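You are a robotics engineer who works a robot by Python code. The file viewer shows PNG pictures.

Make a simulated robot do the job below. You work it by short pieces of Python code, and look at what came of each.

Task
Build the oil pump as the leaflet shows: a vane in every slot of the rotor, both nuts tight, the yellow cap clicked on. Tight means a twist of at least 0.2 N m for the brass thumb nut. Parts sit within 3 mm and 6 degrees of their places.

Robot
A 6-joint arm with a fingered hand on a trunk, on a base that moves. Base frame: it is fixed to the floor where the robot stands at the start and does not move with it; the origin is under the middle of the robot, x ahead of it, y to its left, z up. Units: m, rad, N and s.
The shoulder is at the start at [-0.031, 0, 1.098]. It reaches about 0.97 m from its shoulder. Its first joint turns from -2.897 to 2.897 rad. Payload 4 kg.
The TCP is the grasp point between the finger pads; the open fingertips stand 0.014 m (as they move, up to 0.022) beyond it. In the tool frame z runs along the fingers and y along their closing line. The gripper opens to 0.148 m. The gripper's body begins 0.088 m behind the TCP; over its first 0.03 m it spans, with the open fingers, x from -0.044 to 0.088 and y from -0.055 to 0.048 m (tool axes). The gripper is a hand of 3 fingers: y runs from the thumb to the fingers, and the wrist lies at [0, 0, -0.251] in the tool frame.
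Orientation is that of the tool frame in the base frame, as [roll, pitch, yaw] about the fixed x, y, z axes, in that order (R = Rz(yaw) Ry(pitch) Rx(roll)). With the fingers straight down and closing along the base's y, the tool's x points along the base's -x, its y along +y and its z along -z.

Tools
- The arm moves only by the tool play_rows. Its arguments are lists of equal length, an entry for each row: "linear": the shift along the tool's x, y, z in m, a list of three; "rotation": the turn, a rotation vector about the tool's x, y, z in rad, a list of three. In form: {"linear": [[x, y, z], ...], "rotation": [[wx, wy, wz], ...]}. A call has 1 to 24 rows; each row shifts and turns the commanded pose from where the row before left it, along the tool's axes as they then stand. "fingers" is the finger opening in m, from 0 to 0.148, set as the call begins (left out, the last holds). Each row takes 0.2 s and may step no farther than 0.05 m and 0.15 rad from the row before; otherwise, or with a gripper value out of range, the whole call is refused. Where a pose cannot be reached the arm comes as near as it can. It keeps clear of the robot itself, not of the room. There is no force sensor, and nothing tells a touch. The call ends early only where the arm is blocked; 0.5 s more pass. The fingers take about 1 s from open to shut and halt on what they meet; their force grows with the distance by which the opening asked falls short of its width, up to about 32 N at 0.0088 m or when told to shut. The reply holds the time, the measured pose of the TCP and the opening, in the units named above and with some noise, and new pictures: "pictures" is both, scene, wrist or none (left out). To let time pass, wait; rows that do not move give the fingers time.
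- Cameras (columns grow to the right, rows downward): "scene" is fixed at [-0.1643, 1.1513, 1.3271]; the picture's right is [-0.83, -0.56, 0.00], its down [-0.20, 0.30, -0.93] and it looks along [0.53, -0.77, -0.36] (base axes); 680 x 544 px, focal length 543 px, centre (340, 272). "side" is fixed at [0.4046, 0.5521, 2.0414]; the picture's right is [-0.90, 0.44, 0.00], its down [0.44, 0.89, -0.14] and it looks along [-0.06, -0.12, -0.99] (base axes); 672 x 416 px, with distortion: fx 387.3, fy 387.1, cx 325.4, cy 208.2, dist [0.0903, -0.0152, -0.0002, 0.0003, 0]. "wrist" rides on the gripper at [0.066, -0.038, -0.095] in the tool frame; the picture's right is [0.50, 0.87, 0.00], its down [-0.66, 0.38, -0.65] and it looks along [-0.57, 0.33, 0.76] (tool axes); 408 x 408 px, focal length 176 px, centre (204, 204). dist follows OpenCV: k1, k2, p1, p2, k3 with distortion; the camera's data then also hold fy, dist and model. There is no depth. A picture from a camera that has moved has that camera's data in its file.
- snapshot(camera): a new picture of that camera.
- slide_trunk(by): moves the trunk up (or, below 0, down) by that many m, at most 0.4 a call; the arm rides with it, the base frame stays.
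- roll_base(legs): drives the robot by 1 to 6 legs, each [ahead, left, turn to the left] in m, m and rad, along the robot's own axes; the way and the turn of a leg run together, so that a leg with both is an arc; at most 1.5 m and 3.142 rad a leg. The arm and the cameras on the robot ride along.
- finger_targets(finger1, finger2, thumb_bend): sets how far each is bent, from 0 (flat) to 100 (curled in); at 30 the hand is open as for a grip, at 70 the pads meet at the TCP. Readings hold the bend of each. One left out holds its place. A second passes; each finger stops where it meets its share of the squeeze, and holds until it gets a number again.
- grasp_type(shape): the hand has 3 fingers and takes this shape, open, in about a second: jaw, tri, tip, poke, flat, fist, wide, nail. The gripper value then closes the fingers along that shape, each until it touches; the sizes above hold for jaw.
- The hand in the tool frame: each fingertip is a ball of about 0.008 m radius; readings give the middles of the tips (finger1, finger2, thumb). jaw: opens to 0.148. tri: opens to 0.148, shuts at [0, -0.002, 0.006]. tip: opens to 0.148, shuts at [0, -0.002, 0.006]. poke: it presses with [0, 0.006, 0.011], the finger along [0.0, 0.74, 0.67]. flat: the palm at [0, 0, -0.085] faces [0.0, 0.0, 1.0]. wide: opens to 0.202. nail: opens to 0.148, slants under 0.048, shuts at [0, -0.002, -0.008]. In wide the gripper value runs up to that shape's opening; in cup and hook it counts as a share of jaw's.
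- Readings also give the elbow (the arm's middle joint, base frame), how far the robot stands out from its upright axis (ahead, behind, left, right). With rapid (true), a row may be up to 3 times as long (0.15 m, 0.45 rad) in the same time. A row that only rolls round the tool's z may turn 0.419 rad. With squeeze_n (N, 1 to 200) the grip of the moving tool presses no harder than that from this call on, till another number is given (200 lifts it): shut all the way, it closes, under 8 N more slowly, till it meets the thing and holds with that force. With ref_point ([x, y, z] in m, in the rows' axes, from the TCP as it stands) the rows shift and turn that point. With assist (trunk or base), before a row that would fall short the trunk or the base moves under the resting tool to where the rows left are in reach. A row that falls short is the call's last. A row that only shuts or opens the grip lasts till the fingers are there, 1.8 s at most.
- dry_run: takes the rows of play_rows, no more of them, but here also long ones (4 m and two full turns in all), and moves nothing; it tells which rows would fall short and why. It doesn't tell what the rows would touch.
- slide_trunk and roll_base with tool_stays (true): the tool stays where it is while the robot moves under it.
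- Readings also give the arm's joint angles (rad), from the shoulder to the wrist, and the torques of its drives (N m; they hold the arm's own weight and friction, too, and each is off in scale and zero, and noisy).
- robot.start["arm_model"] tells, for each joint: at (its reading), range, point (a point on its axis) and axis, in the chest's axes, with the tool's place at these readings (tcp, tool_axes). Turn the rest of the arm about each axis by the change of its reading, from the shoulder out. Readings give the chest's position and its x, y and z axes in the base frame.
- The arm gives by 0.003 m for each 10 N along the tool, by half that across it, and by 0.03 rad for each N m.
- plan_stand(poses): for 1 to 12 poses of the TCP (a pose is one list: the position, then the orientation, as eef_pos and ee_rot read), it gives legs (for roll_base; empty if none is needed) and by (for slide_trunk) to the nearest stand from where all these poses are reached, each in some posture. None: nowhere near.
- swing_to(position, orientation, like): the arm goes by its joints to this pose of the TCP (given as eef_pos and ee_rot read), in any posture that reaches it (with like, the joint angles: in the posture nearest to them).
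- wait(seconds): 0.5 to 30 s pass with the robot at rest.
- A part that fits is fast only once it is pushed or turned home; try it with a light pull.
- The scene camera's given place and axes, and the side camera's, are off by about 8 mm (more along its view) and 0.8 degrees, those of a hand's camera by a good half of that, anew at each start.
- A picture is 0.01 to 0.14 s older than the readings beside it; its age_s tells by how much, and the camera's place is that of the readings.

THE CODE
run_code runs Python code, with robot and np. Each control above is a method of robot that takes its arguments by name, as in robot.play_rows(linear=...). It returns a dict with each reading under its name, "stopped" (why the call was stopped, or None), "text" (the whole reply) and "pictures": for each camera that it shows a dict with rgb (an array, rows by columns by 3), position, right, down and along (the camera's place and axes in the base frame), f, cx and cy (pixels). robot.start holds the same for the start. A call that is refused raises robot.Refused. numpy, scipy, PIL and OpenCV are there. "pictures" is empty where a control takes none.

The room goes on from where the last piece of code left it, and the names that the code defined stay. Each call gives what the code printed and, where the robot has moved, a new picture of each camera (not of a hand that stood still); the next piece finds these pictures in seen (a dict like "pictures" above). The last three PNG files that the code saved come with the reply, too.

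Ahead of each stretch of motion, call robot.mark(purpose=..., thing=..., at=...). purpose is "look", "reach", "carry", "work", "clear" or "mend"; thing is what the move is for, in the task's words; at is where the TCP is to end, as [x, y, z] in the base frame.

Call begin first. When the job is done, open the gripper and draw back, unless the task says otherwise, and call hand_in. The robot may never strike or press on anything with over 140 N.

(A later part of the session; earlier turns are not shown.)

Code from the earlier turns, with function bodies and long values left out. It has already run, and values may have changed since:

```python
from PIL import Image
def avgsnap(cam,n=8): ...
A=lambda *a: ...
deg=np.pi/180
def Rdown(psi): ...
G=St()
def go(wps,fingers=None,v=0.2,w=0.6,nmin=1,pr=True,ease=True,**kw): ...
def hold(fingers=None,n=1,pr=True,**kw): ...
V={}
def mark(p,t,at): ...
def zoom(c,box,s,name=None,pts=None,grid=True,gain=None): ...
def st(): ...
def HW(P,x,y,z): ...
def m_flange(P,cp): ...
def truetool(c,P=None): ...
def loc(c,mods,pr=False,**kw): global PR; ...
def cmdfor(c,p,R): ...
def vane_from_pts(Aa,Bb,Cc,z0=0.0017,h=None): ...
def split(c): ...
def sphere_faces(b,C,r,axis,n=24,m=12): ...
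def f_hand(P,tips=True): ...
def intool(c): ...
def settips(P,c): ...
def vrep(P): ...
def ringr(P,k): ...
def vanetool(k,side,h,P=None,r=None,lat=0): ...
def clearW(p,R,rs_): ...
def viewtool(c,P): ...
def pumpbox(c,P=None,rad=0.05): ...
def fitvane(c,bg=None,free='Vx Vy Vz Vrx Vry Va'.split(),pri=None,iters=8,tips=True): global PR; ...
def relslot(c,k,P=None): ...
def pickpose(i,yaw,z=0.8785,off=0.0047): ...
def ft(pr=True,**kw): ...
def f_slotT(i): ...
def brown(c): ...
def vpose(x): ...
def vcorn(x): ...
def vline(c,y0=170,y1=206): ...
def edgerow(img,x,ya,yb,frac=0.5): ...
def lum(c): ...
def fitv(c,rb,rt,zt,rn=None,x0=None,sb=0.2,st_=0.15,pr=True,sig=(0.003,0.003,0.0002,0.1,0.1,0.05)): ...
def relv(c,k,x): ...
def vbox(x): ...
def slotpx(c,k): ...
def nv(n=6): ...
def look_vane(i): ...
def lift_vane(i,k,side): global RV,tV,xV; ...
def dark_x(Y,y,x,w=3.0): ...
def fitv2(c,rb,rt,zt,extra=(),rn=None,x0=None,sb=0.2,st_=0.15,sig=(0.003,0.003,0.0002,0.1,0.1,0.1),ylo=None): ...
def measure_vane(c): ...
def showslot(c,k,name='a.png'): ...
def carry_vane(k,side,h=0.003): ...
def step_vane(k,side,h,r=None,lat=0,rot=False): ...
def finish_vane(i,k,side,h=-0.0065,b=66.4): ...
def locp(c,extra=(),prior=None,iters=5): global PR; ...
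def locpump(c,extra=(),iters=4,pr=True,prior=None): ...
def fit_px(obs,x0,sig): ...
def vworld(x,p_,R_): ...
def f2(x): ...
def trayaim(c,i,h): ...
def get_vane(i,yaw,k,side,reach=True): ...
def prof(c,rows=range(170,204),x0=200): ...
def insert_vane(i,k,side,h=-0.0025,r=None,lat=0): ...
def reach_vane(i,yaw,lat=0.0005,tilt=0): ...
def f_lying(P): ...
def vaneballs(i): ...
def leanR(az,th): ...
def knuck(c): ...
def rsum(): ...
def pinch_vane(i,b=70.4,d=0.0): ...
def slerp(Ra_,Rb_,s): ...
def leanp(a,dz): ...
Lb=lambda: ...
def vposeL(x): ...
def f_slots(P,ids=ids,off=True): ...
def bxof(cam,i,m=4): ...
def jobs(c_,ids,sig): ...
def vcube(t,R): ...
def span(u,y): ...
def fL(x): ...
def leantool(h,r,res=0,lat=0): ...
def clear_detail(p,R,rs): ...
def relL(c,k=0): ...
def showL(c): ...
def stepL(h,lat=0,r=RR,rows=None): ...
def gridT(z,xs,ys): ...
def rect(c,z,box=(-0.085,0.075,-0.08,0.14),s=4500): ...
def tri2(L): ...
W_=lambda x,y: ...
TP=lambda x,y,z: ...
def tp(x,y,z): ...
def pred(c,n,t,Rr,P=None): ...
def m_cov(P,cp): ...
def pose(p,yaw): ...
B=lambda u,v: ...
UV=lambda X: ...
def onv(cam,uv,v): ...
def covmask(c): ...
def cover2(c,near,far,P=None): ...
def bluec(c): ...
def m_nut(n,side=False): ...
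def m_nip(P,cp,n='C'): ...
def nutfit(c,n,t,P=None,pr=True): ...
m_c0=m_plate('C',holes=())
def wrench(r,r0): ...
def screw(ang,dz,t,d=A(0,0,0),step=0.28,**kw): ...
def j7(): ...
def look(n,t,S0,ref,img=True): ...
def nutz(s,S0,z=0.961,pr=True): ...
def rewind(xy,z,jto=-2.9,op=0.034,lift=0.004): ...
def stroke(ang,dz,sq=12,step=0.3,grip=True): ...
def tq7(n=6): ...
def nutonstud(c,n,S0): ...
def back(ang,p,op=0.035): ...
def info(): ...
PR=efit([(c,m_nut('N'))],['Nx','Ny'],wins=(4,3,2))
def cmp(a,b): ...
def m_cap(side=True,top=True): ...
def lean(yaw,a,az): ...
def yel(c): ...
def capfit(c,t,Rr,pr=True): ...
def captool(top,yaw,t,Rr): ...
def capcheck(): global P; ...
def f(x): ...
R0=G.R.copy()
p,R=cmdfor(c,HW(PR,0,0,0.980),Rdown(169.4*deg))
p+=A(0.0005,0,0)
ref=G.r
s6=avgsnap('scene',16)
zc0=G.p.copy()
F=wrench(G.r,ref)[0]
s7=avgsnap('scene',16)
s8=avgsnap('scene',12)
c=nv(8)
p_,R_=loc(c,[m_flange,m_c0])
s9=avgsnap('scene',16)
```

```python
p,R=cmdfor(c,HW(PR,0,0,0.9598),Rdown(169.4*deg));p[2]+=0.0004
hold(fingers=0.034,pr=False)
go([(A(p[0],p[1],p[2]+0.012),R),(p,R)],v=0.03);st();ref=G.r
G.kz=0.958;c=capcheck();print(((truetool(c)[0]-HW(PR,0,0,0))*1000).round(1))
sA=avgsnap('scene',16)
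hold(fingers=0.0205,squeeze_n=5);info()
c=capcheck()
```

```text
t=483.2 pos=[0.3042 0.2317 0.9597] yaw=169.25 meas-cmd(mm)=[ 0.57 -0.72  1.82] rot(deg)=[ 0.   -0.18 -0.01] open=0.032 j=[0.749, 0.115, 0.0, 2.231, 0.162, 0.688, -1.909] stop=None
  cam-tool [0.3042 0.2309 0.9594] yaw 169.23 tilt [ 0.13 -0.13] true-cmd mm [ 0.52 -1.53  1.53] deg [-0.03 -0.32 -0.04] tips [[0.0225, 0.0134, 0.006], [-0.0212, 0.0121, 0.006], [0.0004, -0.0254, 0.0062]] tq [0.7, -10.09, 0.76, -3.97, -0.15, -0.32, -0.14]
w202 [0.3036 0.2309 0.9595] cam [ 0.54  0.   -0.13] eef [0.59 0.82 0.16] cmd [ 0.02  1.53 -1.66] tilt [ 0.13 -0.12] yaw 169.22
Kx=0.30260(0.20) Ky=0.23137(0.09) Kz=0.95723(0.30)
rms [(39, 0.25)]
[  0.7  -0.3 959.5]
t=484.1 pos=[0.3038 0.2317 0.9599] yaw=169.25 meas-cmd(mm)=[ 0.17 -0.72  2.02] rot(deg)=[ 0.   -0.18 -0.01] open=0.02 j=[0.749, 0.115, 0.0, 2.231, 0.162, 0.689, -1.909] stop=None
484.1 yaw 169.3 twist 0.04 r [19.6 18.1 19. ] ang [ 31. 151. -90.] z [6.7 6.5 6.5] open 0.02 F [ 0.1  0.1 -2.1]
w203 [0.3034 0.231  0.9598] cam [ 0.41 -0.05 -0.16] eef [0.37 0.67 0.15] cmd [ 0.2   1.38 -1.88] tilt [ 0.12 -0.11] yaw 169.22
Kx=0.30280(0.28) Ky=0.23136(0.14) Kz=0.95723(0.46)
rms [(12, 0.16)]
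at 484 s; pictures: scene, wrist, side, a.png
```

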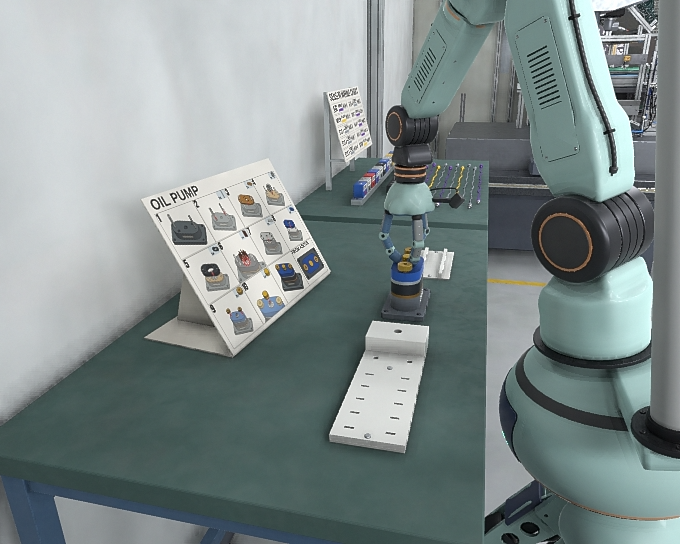

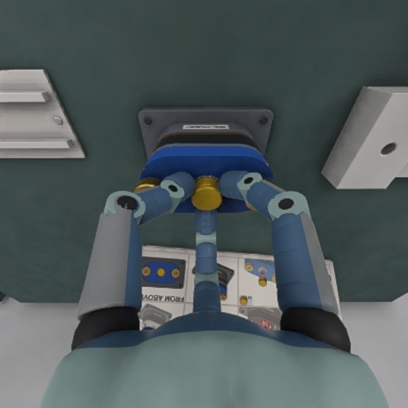

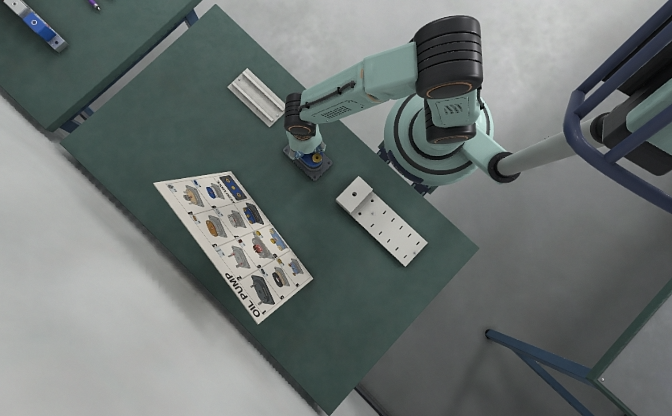

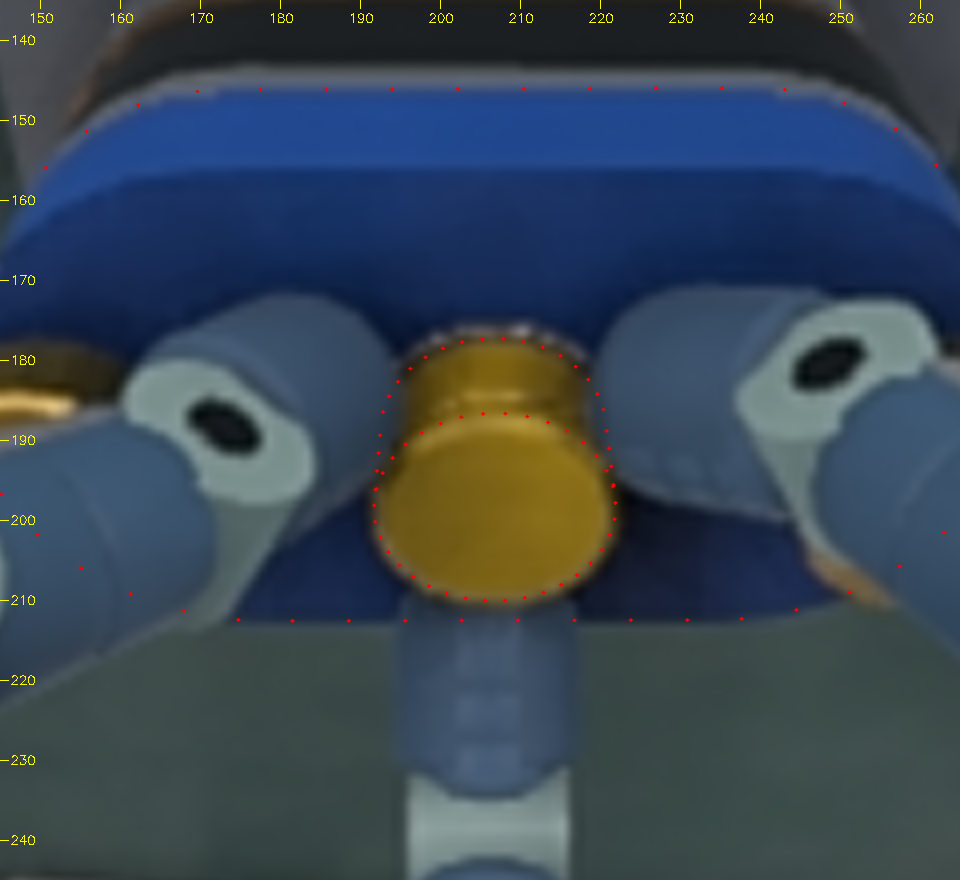

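```python
ref2=G.r
go([(G.p+A(0,0,0.002),None,0.008)]);st();print(wrench(G.r,ref),wrench(G.r,ref2))
c=capcheck()
sB=avgsnap('scene',16);Image.fromarray(np.hstack([zoom(x,(392,240,424,272),16) for x in (sA,sB)])).save('b.png')
```

```text
t=485.0 pos=[0.3029 0.231  0.9599] yaw=169.25 meas-cmd(mm)=[-0.73 -1.42  0.02] rot(deg)=[ 0.   -0.18 -0.01] open=0.0205 j=[0.749, 0.112, 0.0, 2.231, 0.162, 0.691, -1.909] stop=None
  cam-tool [0.3023 0.2307 0.9609] yaw 169.26 tilt [ 0.02 -0.25] true-cmd mm [-1.37 -1.7   1.04] deg [-0.16 -0.22 -0.01] tips [[0.0166, 0.0102, 0.0057], [-0.0168, 0.01, 0.0053], [0.0, -0.019, 0.0065]] tq [0.73, -10.25, 0.75, -4.94, -0.11, -0.46, -0.15]
(array([-0.7,  0.1, -1.6]), np.float64(-0.01)) (array([-0.8,  0. ,  0.4]), np.float64(-0.04))
w204 [0.3029 0.2312 0.9609] cam [-0.68 -0.51 -0.02] eef [-0.04 -0.23 -1.04] cmd [ 0.69  1.19 -1.06] tilt [ 0.03 -0.24] yaw 169.26
Kx=0.30278(0.28) Ky=0.23134(0.15) Kz=0.95710(0.45)
rms [(12, 0.15)]
at 485 s; pictures: scene, wrist, side, a.png, b.png
```

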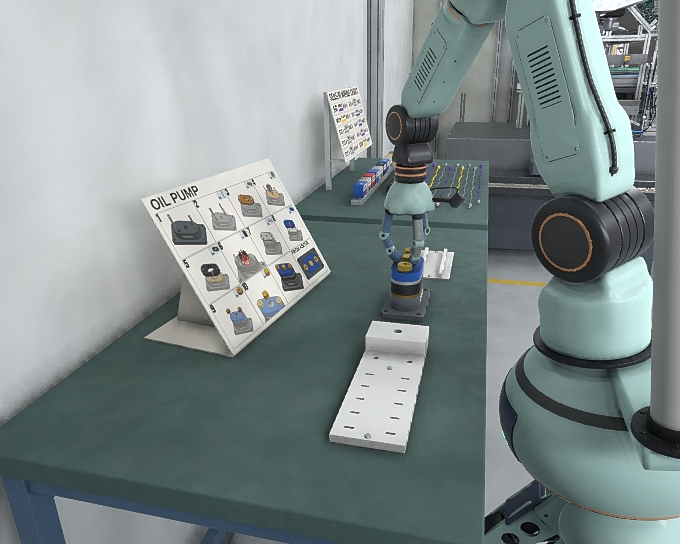

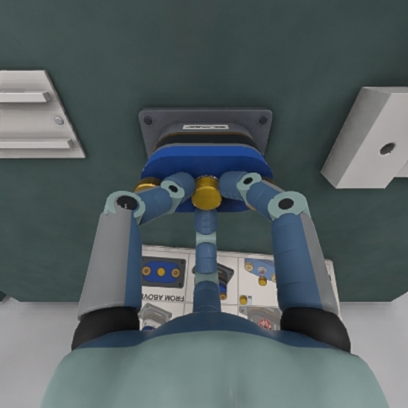

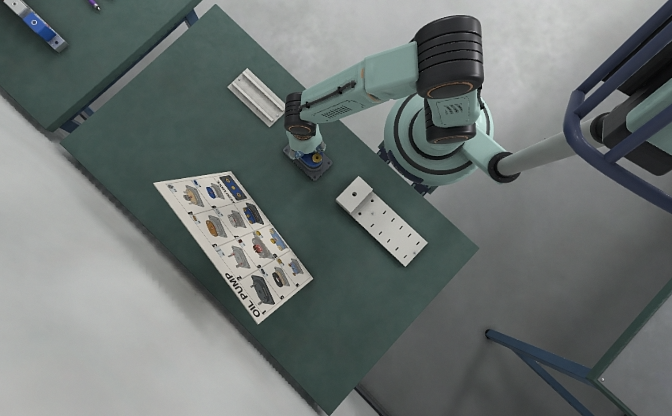

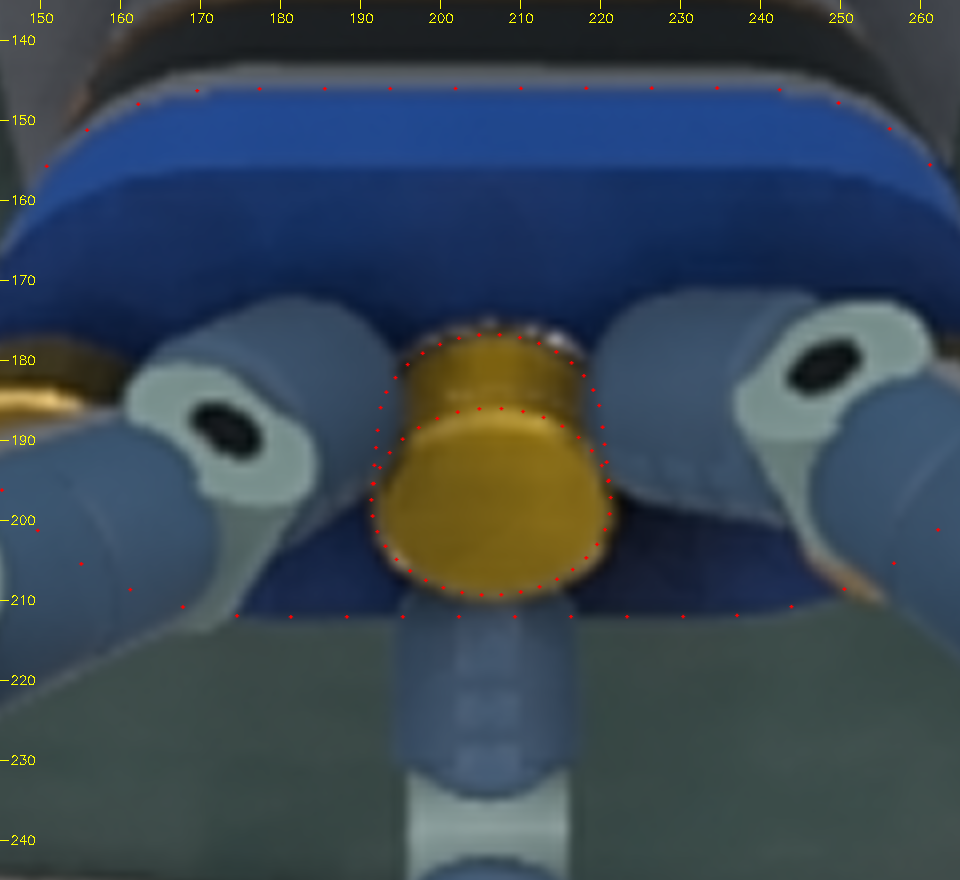

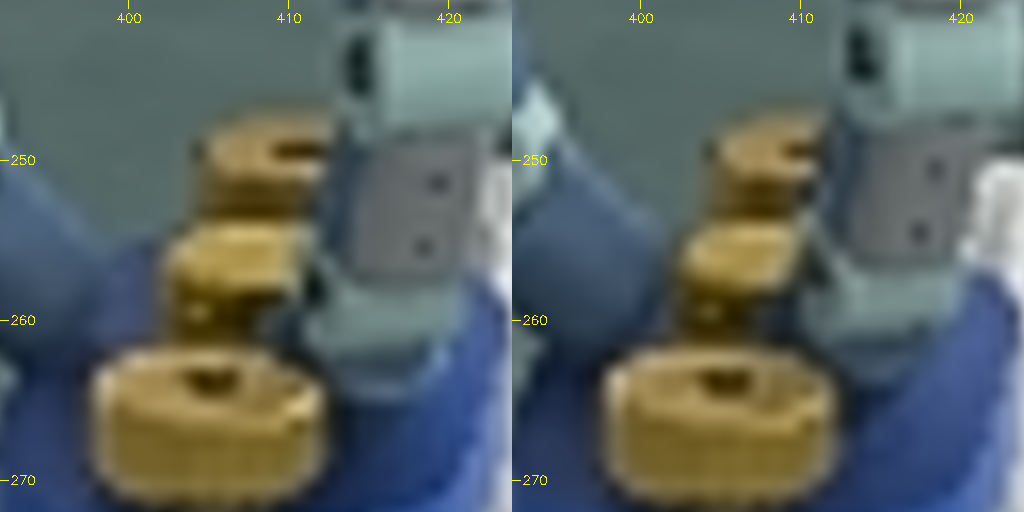

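```python
go([(G.p+A(0,0,0.002),None,0.008)]);st();print(wrench(G.r,ref),wrench(G.r,ref2))
c=capcheck()
sC=avgsnap('scene',16);Image.fromarray(np.hstack([zoom(x,(392,240,424,272),16) for x in (sB,sC)])).save('b.png')
```

```text
t=485.9 pos=[0.3032 0.2325 0.9627] yaw=169.25 meas-cmd(mm)=[-0.43  0.08  0.82] rot(deg)=[ 0.   -0.18 -0.01] open=0.0217 j=[0.749, 0.106, 0.0, 2.227, 0.161, 0.7, -1.906] stop=None
  cam-tool [0.3026 0.2314 0.9642] yaw 169.29 tilt [-0.02 -0.11] true-cmd mm [-1.04 -1.02  2.36] deg [-0.02 -0.18  0.02] tips [[0.0158, 0.0086, 0.0057], [-0.0163, 0.0092, 0.006], [0.0, -0.019, 0.0065]] tq [0.09, -11.21, 0.78, -5.52, -0.03, -0.55, -0.13]
(array([-1.3, -0.4, -3.3]), np.float64(0.01)) (array([-1.4, -0.4, -1.2]), np.float64(-0.02))
w205 [0.3029 0.2309 0.9636] cam [-0.31  0.52  0.68] eef [ 0.31  1.62 -0.86] cmd [ 0.73  1.54 -1.68] tilt [-0.01 -0.1 ] yaw 169.28
Kx=0.30282(0.28) Ky=0.23136(0.16) Kz=0.95692(0.46)
rms [(11, 0.14)]
at 486 s; pictures: scene, wrist, side, a.png, b.png
```

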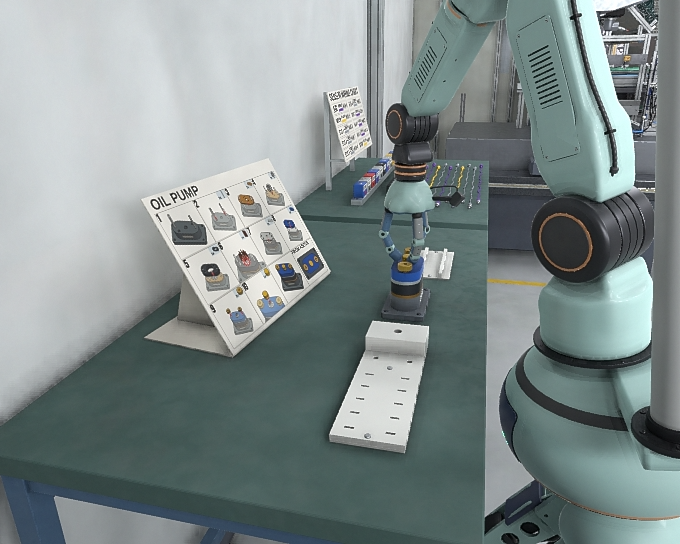

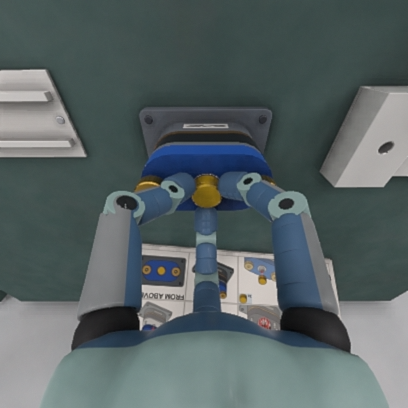

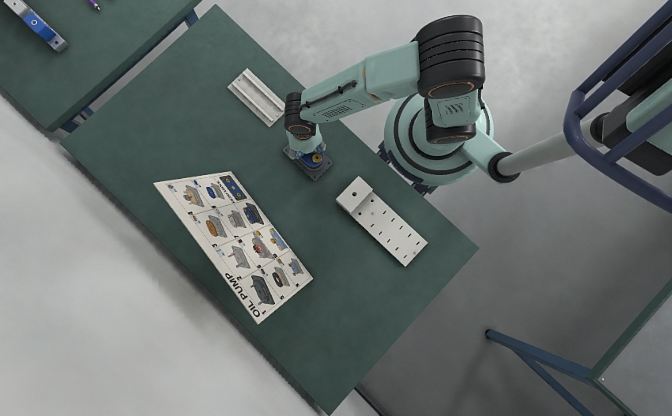

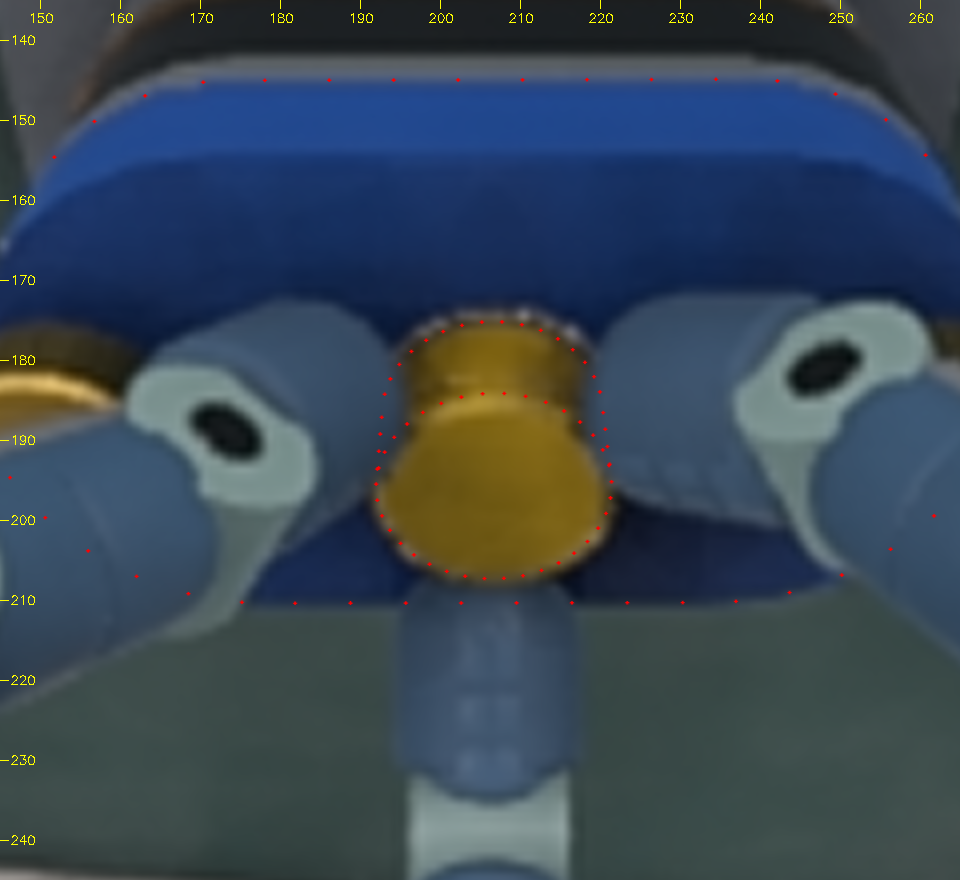

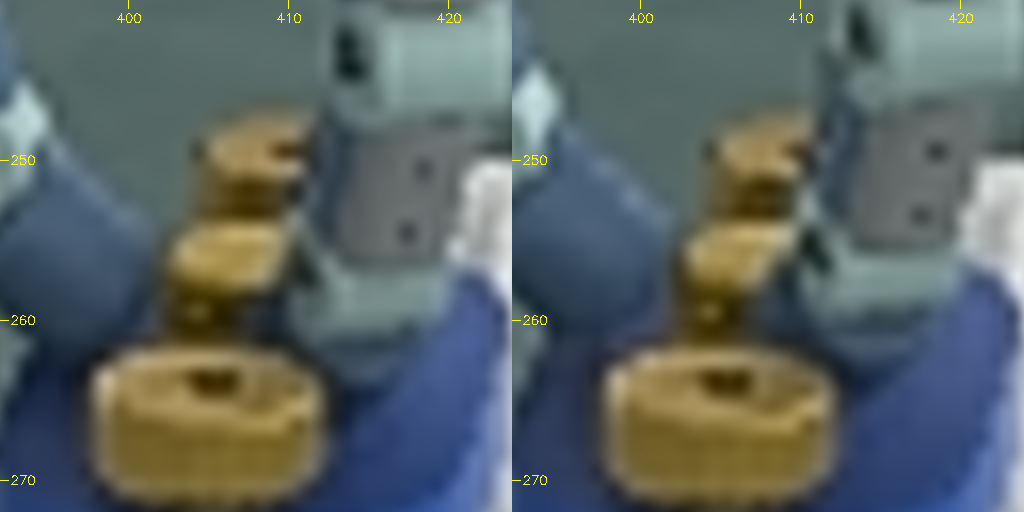

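```python
print(G.p, G.R)
print(st())
```

```text
[0.3036 0.2324 0.9619] [[-0.9825  0.1863 -0.0034]
 [ 0.1863  0.9825 -0.0016]
 [ 0.0031 -0.0022 -1.    ]]
  cam-tool [0.3026 0.2314 0.9642] yaw 169.29 tilt [-0.02 -0.11] true-cmd mm [-1.04 -1.02  2.36] deg [-0.02 -0.18  0.02] tips [[0.0158, 0.0086, 0.0057], [-0.0163, 0.0092, 0.006], [0.0, -0.019, 0.0065]] tq [0.09, -11.21, 0.78, -5.52, -0.03, -0.55, -0.13]
[-1.044  -1.0199  2.3562]
at 486 s; pictures: none, as the robot has not moved
```

```python
end=np.array([0.265,0.285,1.075])
mark('clear','yellow cap',end)
hold(fingers=0.034)
p0=G.p.copy()
go([(p0+np.array([0,0,0.05]),None)],v=0.10)
go([(end,None)],fingers=0.12,v=0.2)
st()
print(G.r.get('stopped'))
```

```text
t=486.6 pos=[0.3046 0.2314 0.9632] yaw=169.25 meas-cmd(mm)=[ 0.97 -1.02  1.32] rot(deg)=[-0.01 -0.24 -0.01] open=0.0348 j=[0.749, 0.106, 0.0, 2.225, 0.161, 0.702, -1.906] stop=None
t=487.8 pos=[0.3025 0.231  1.0134] yaw=169.25 meas-cmd(mm)=[-1.13 -1.42  1.52] rot(deg)=[-0.07 -0.23 -0.01] open=0.0343 j=[0.764, 0.012, 0.0, 2.168, 0.14, 0.852, -1.89] stop=None
t=489.1 pos=[0.2646 0.285  1.0776] yaw=169.25 meas-cmd(mm)=[-0.4  0.   2.6] rot(deg)=[-0.07 -0.23 -0.01] open=0.1194 j=[0.674, -0.223, 0.0, 2.217, 0.108, 1.028, -1.765] stop=None
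  cam-tool [0.2649 0.2843 1.0768] yaw 169.25 tilt [-0.01 -0.2 ] true-cmd mm [-0.08 -0.7   1.81] deg [-0.11 -0.19 -0.01] tips [[0.0575, 0.0337, 0.0059], [-0.0576, 0.034, 0.0057], [-0.0007, -0.0678, 0.0056]] tq [0.56, -4.99, 0.64, -6.04, -0.12, -0.19, -0.18]
None
at 489 s; pictures: scene, wrist, side
```

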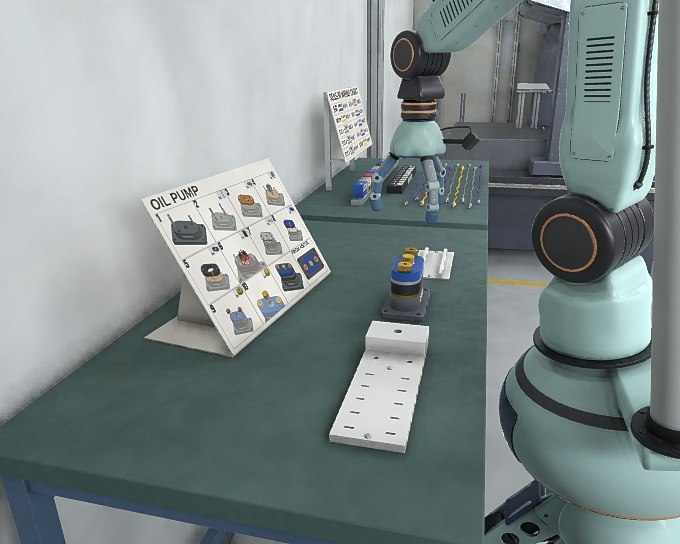

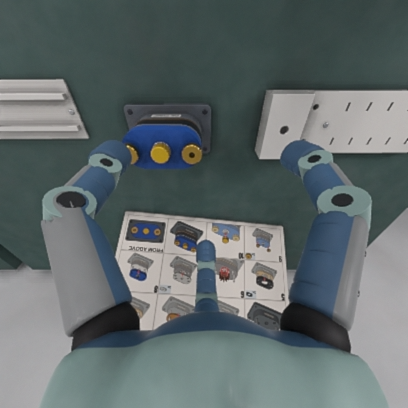

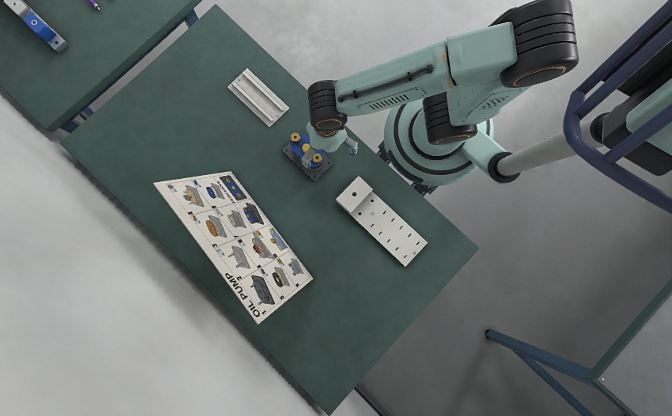

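```python
c=avgsnap('scene',8)
zoom(c,(370,230,446,330),9,'final_scene.png')
w=avgsnap('wrist',6)
zoom(w,(100,85,230,185),7,'final_wrist.png')
zoom(c,(135,150,340,365),5,'final_leaflet.png')
```

```text
at 489 s; pictures: final_scene.png, final_wrist.png, final_leaflet.png
```

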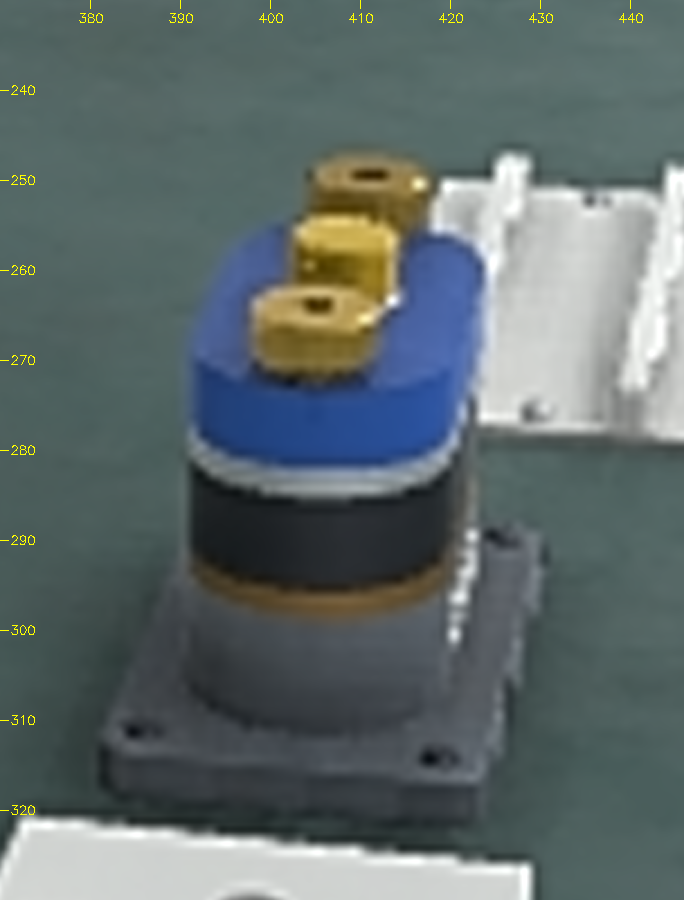

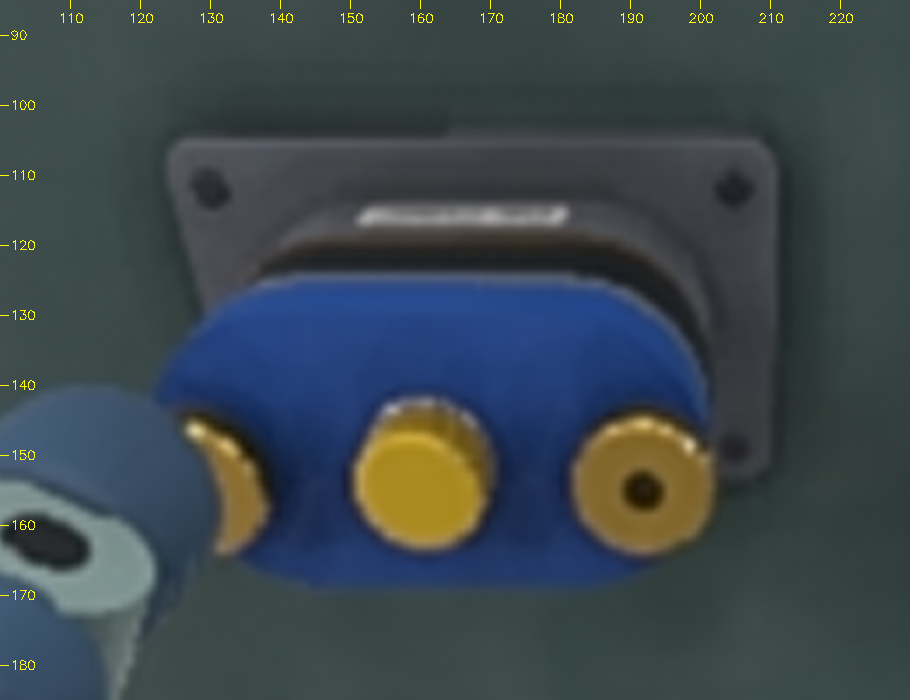

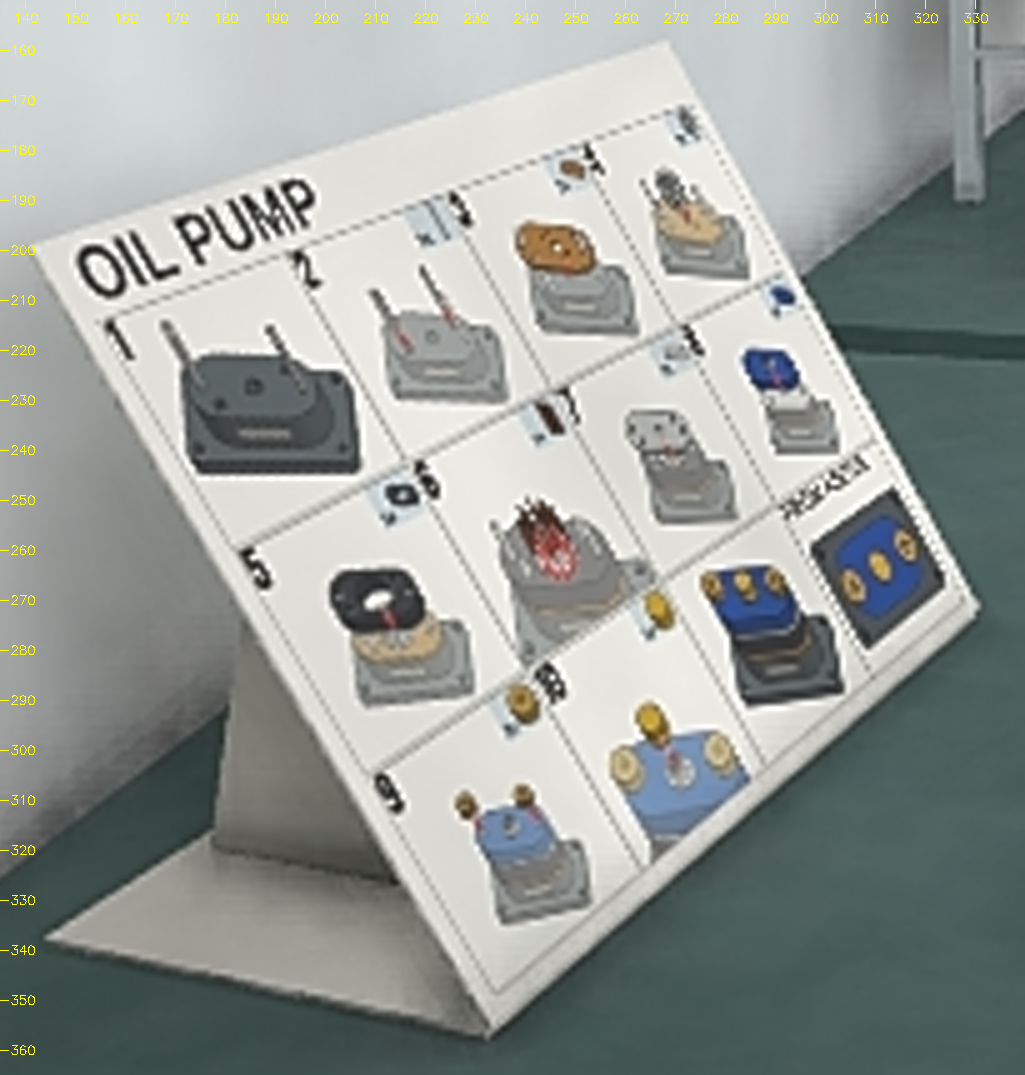

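```python
a=robot.start['pictures']['scene']['rgb']; b=c['rgb']
s2=avgsnap('side',6)
a2=robot.start['pictures']['side']['rgb']; b2=s2['rgb']
Image.fromarray(np.hstack([a,b])).save('cmp_scene.png')
Image.fromarray(np.hstack([a2,b2])).save('cmp_side.png')
```

```text
at 489 s; pictures: cmp_scene.png, cmp_side.png
```

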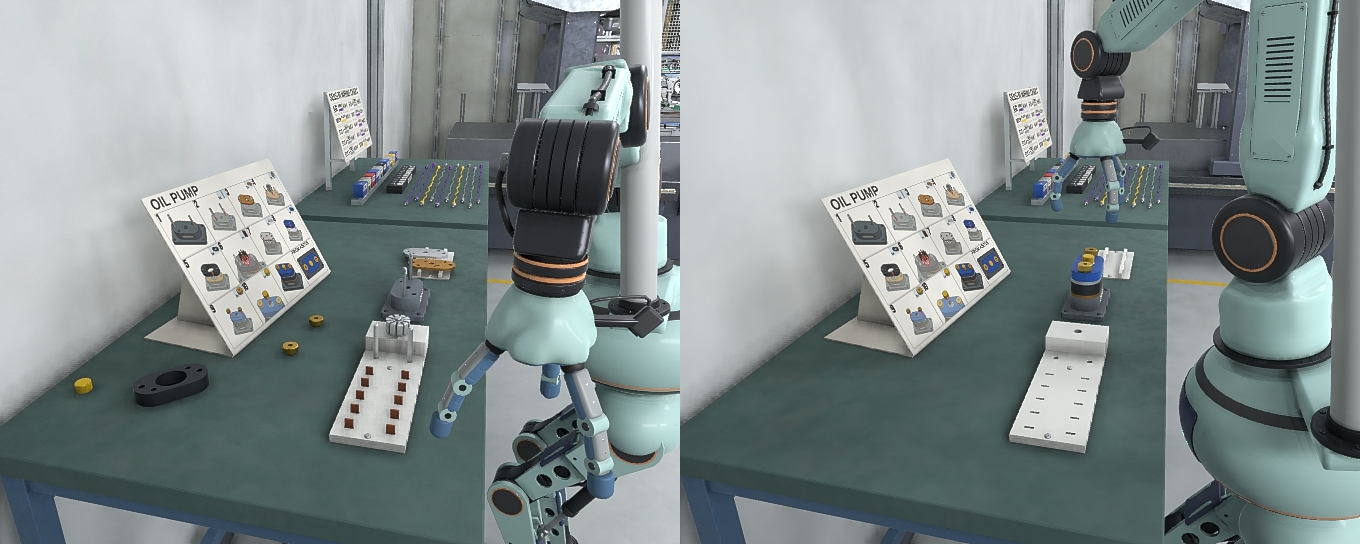

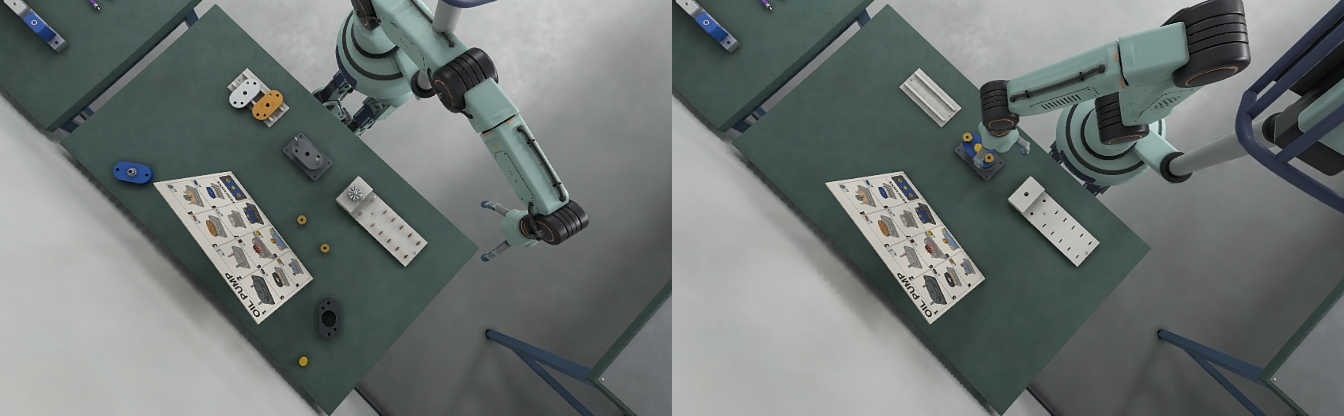

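Request:
hand_in()

```text
Handed in.
```

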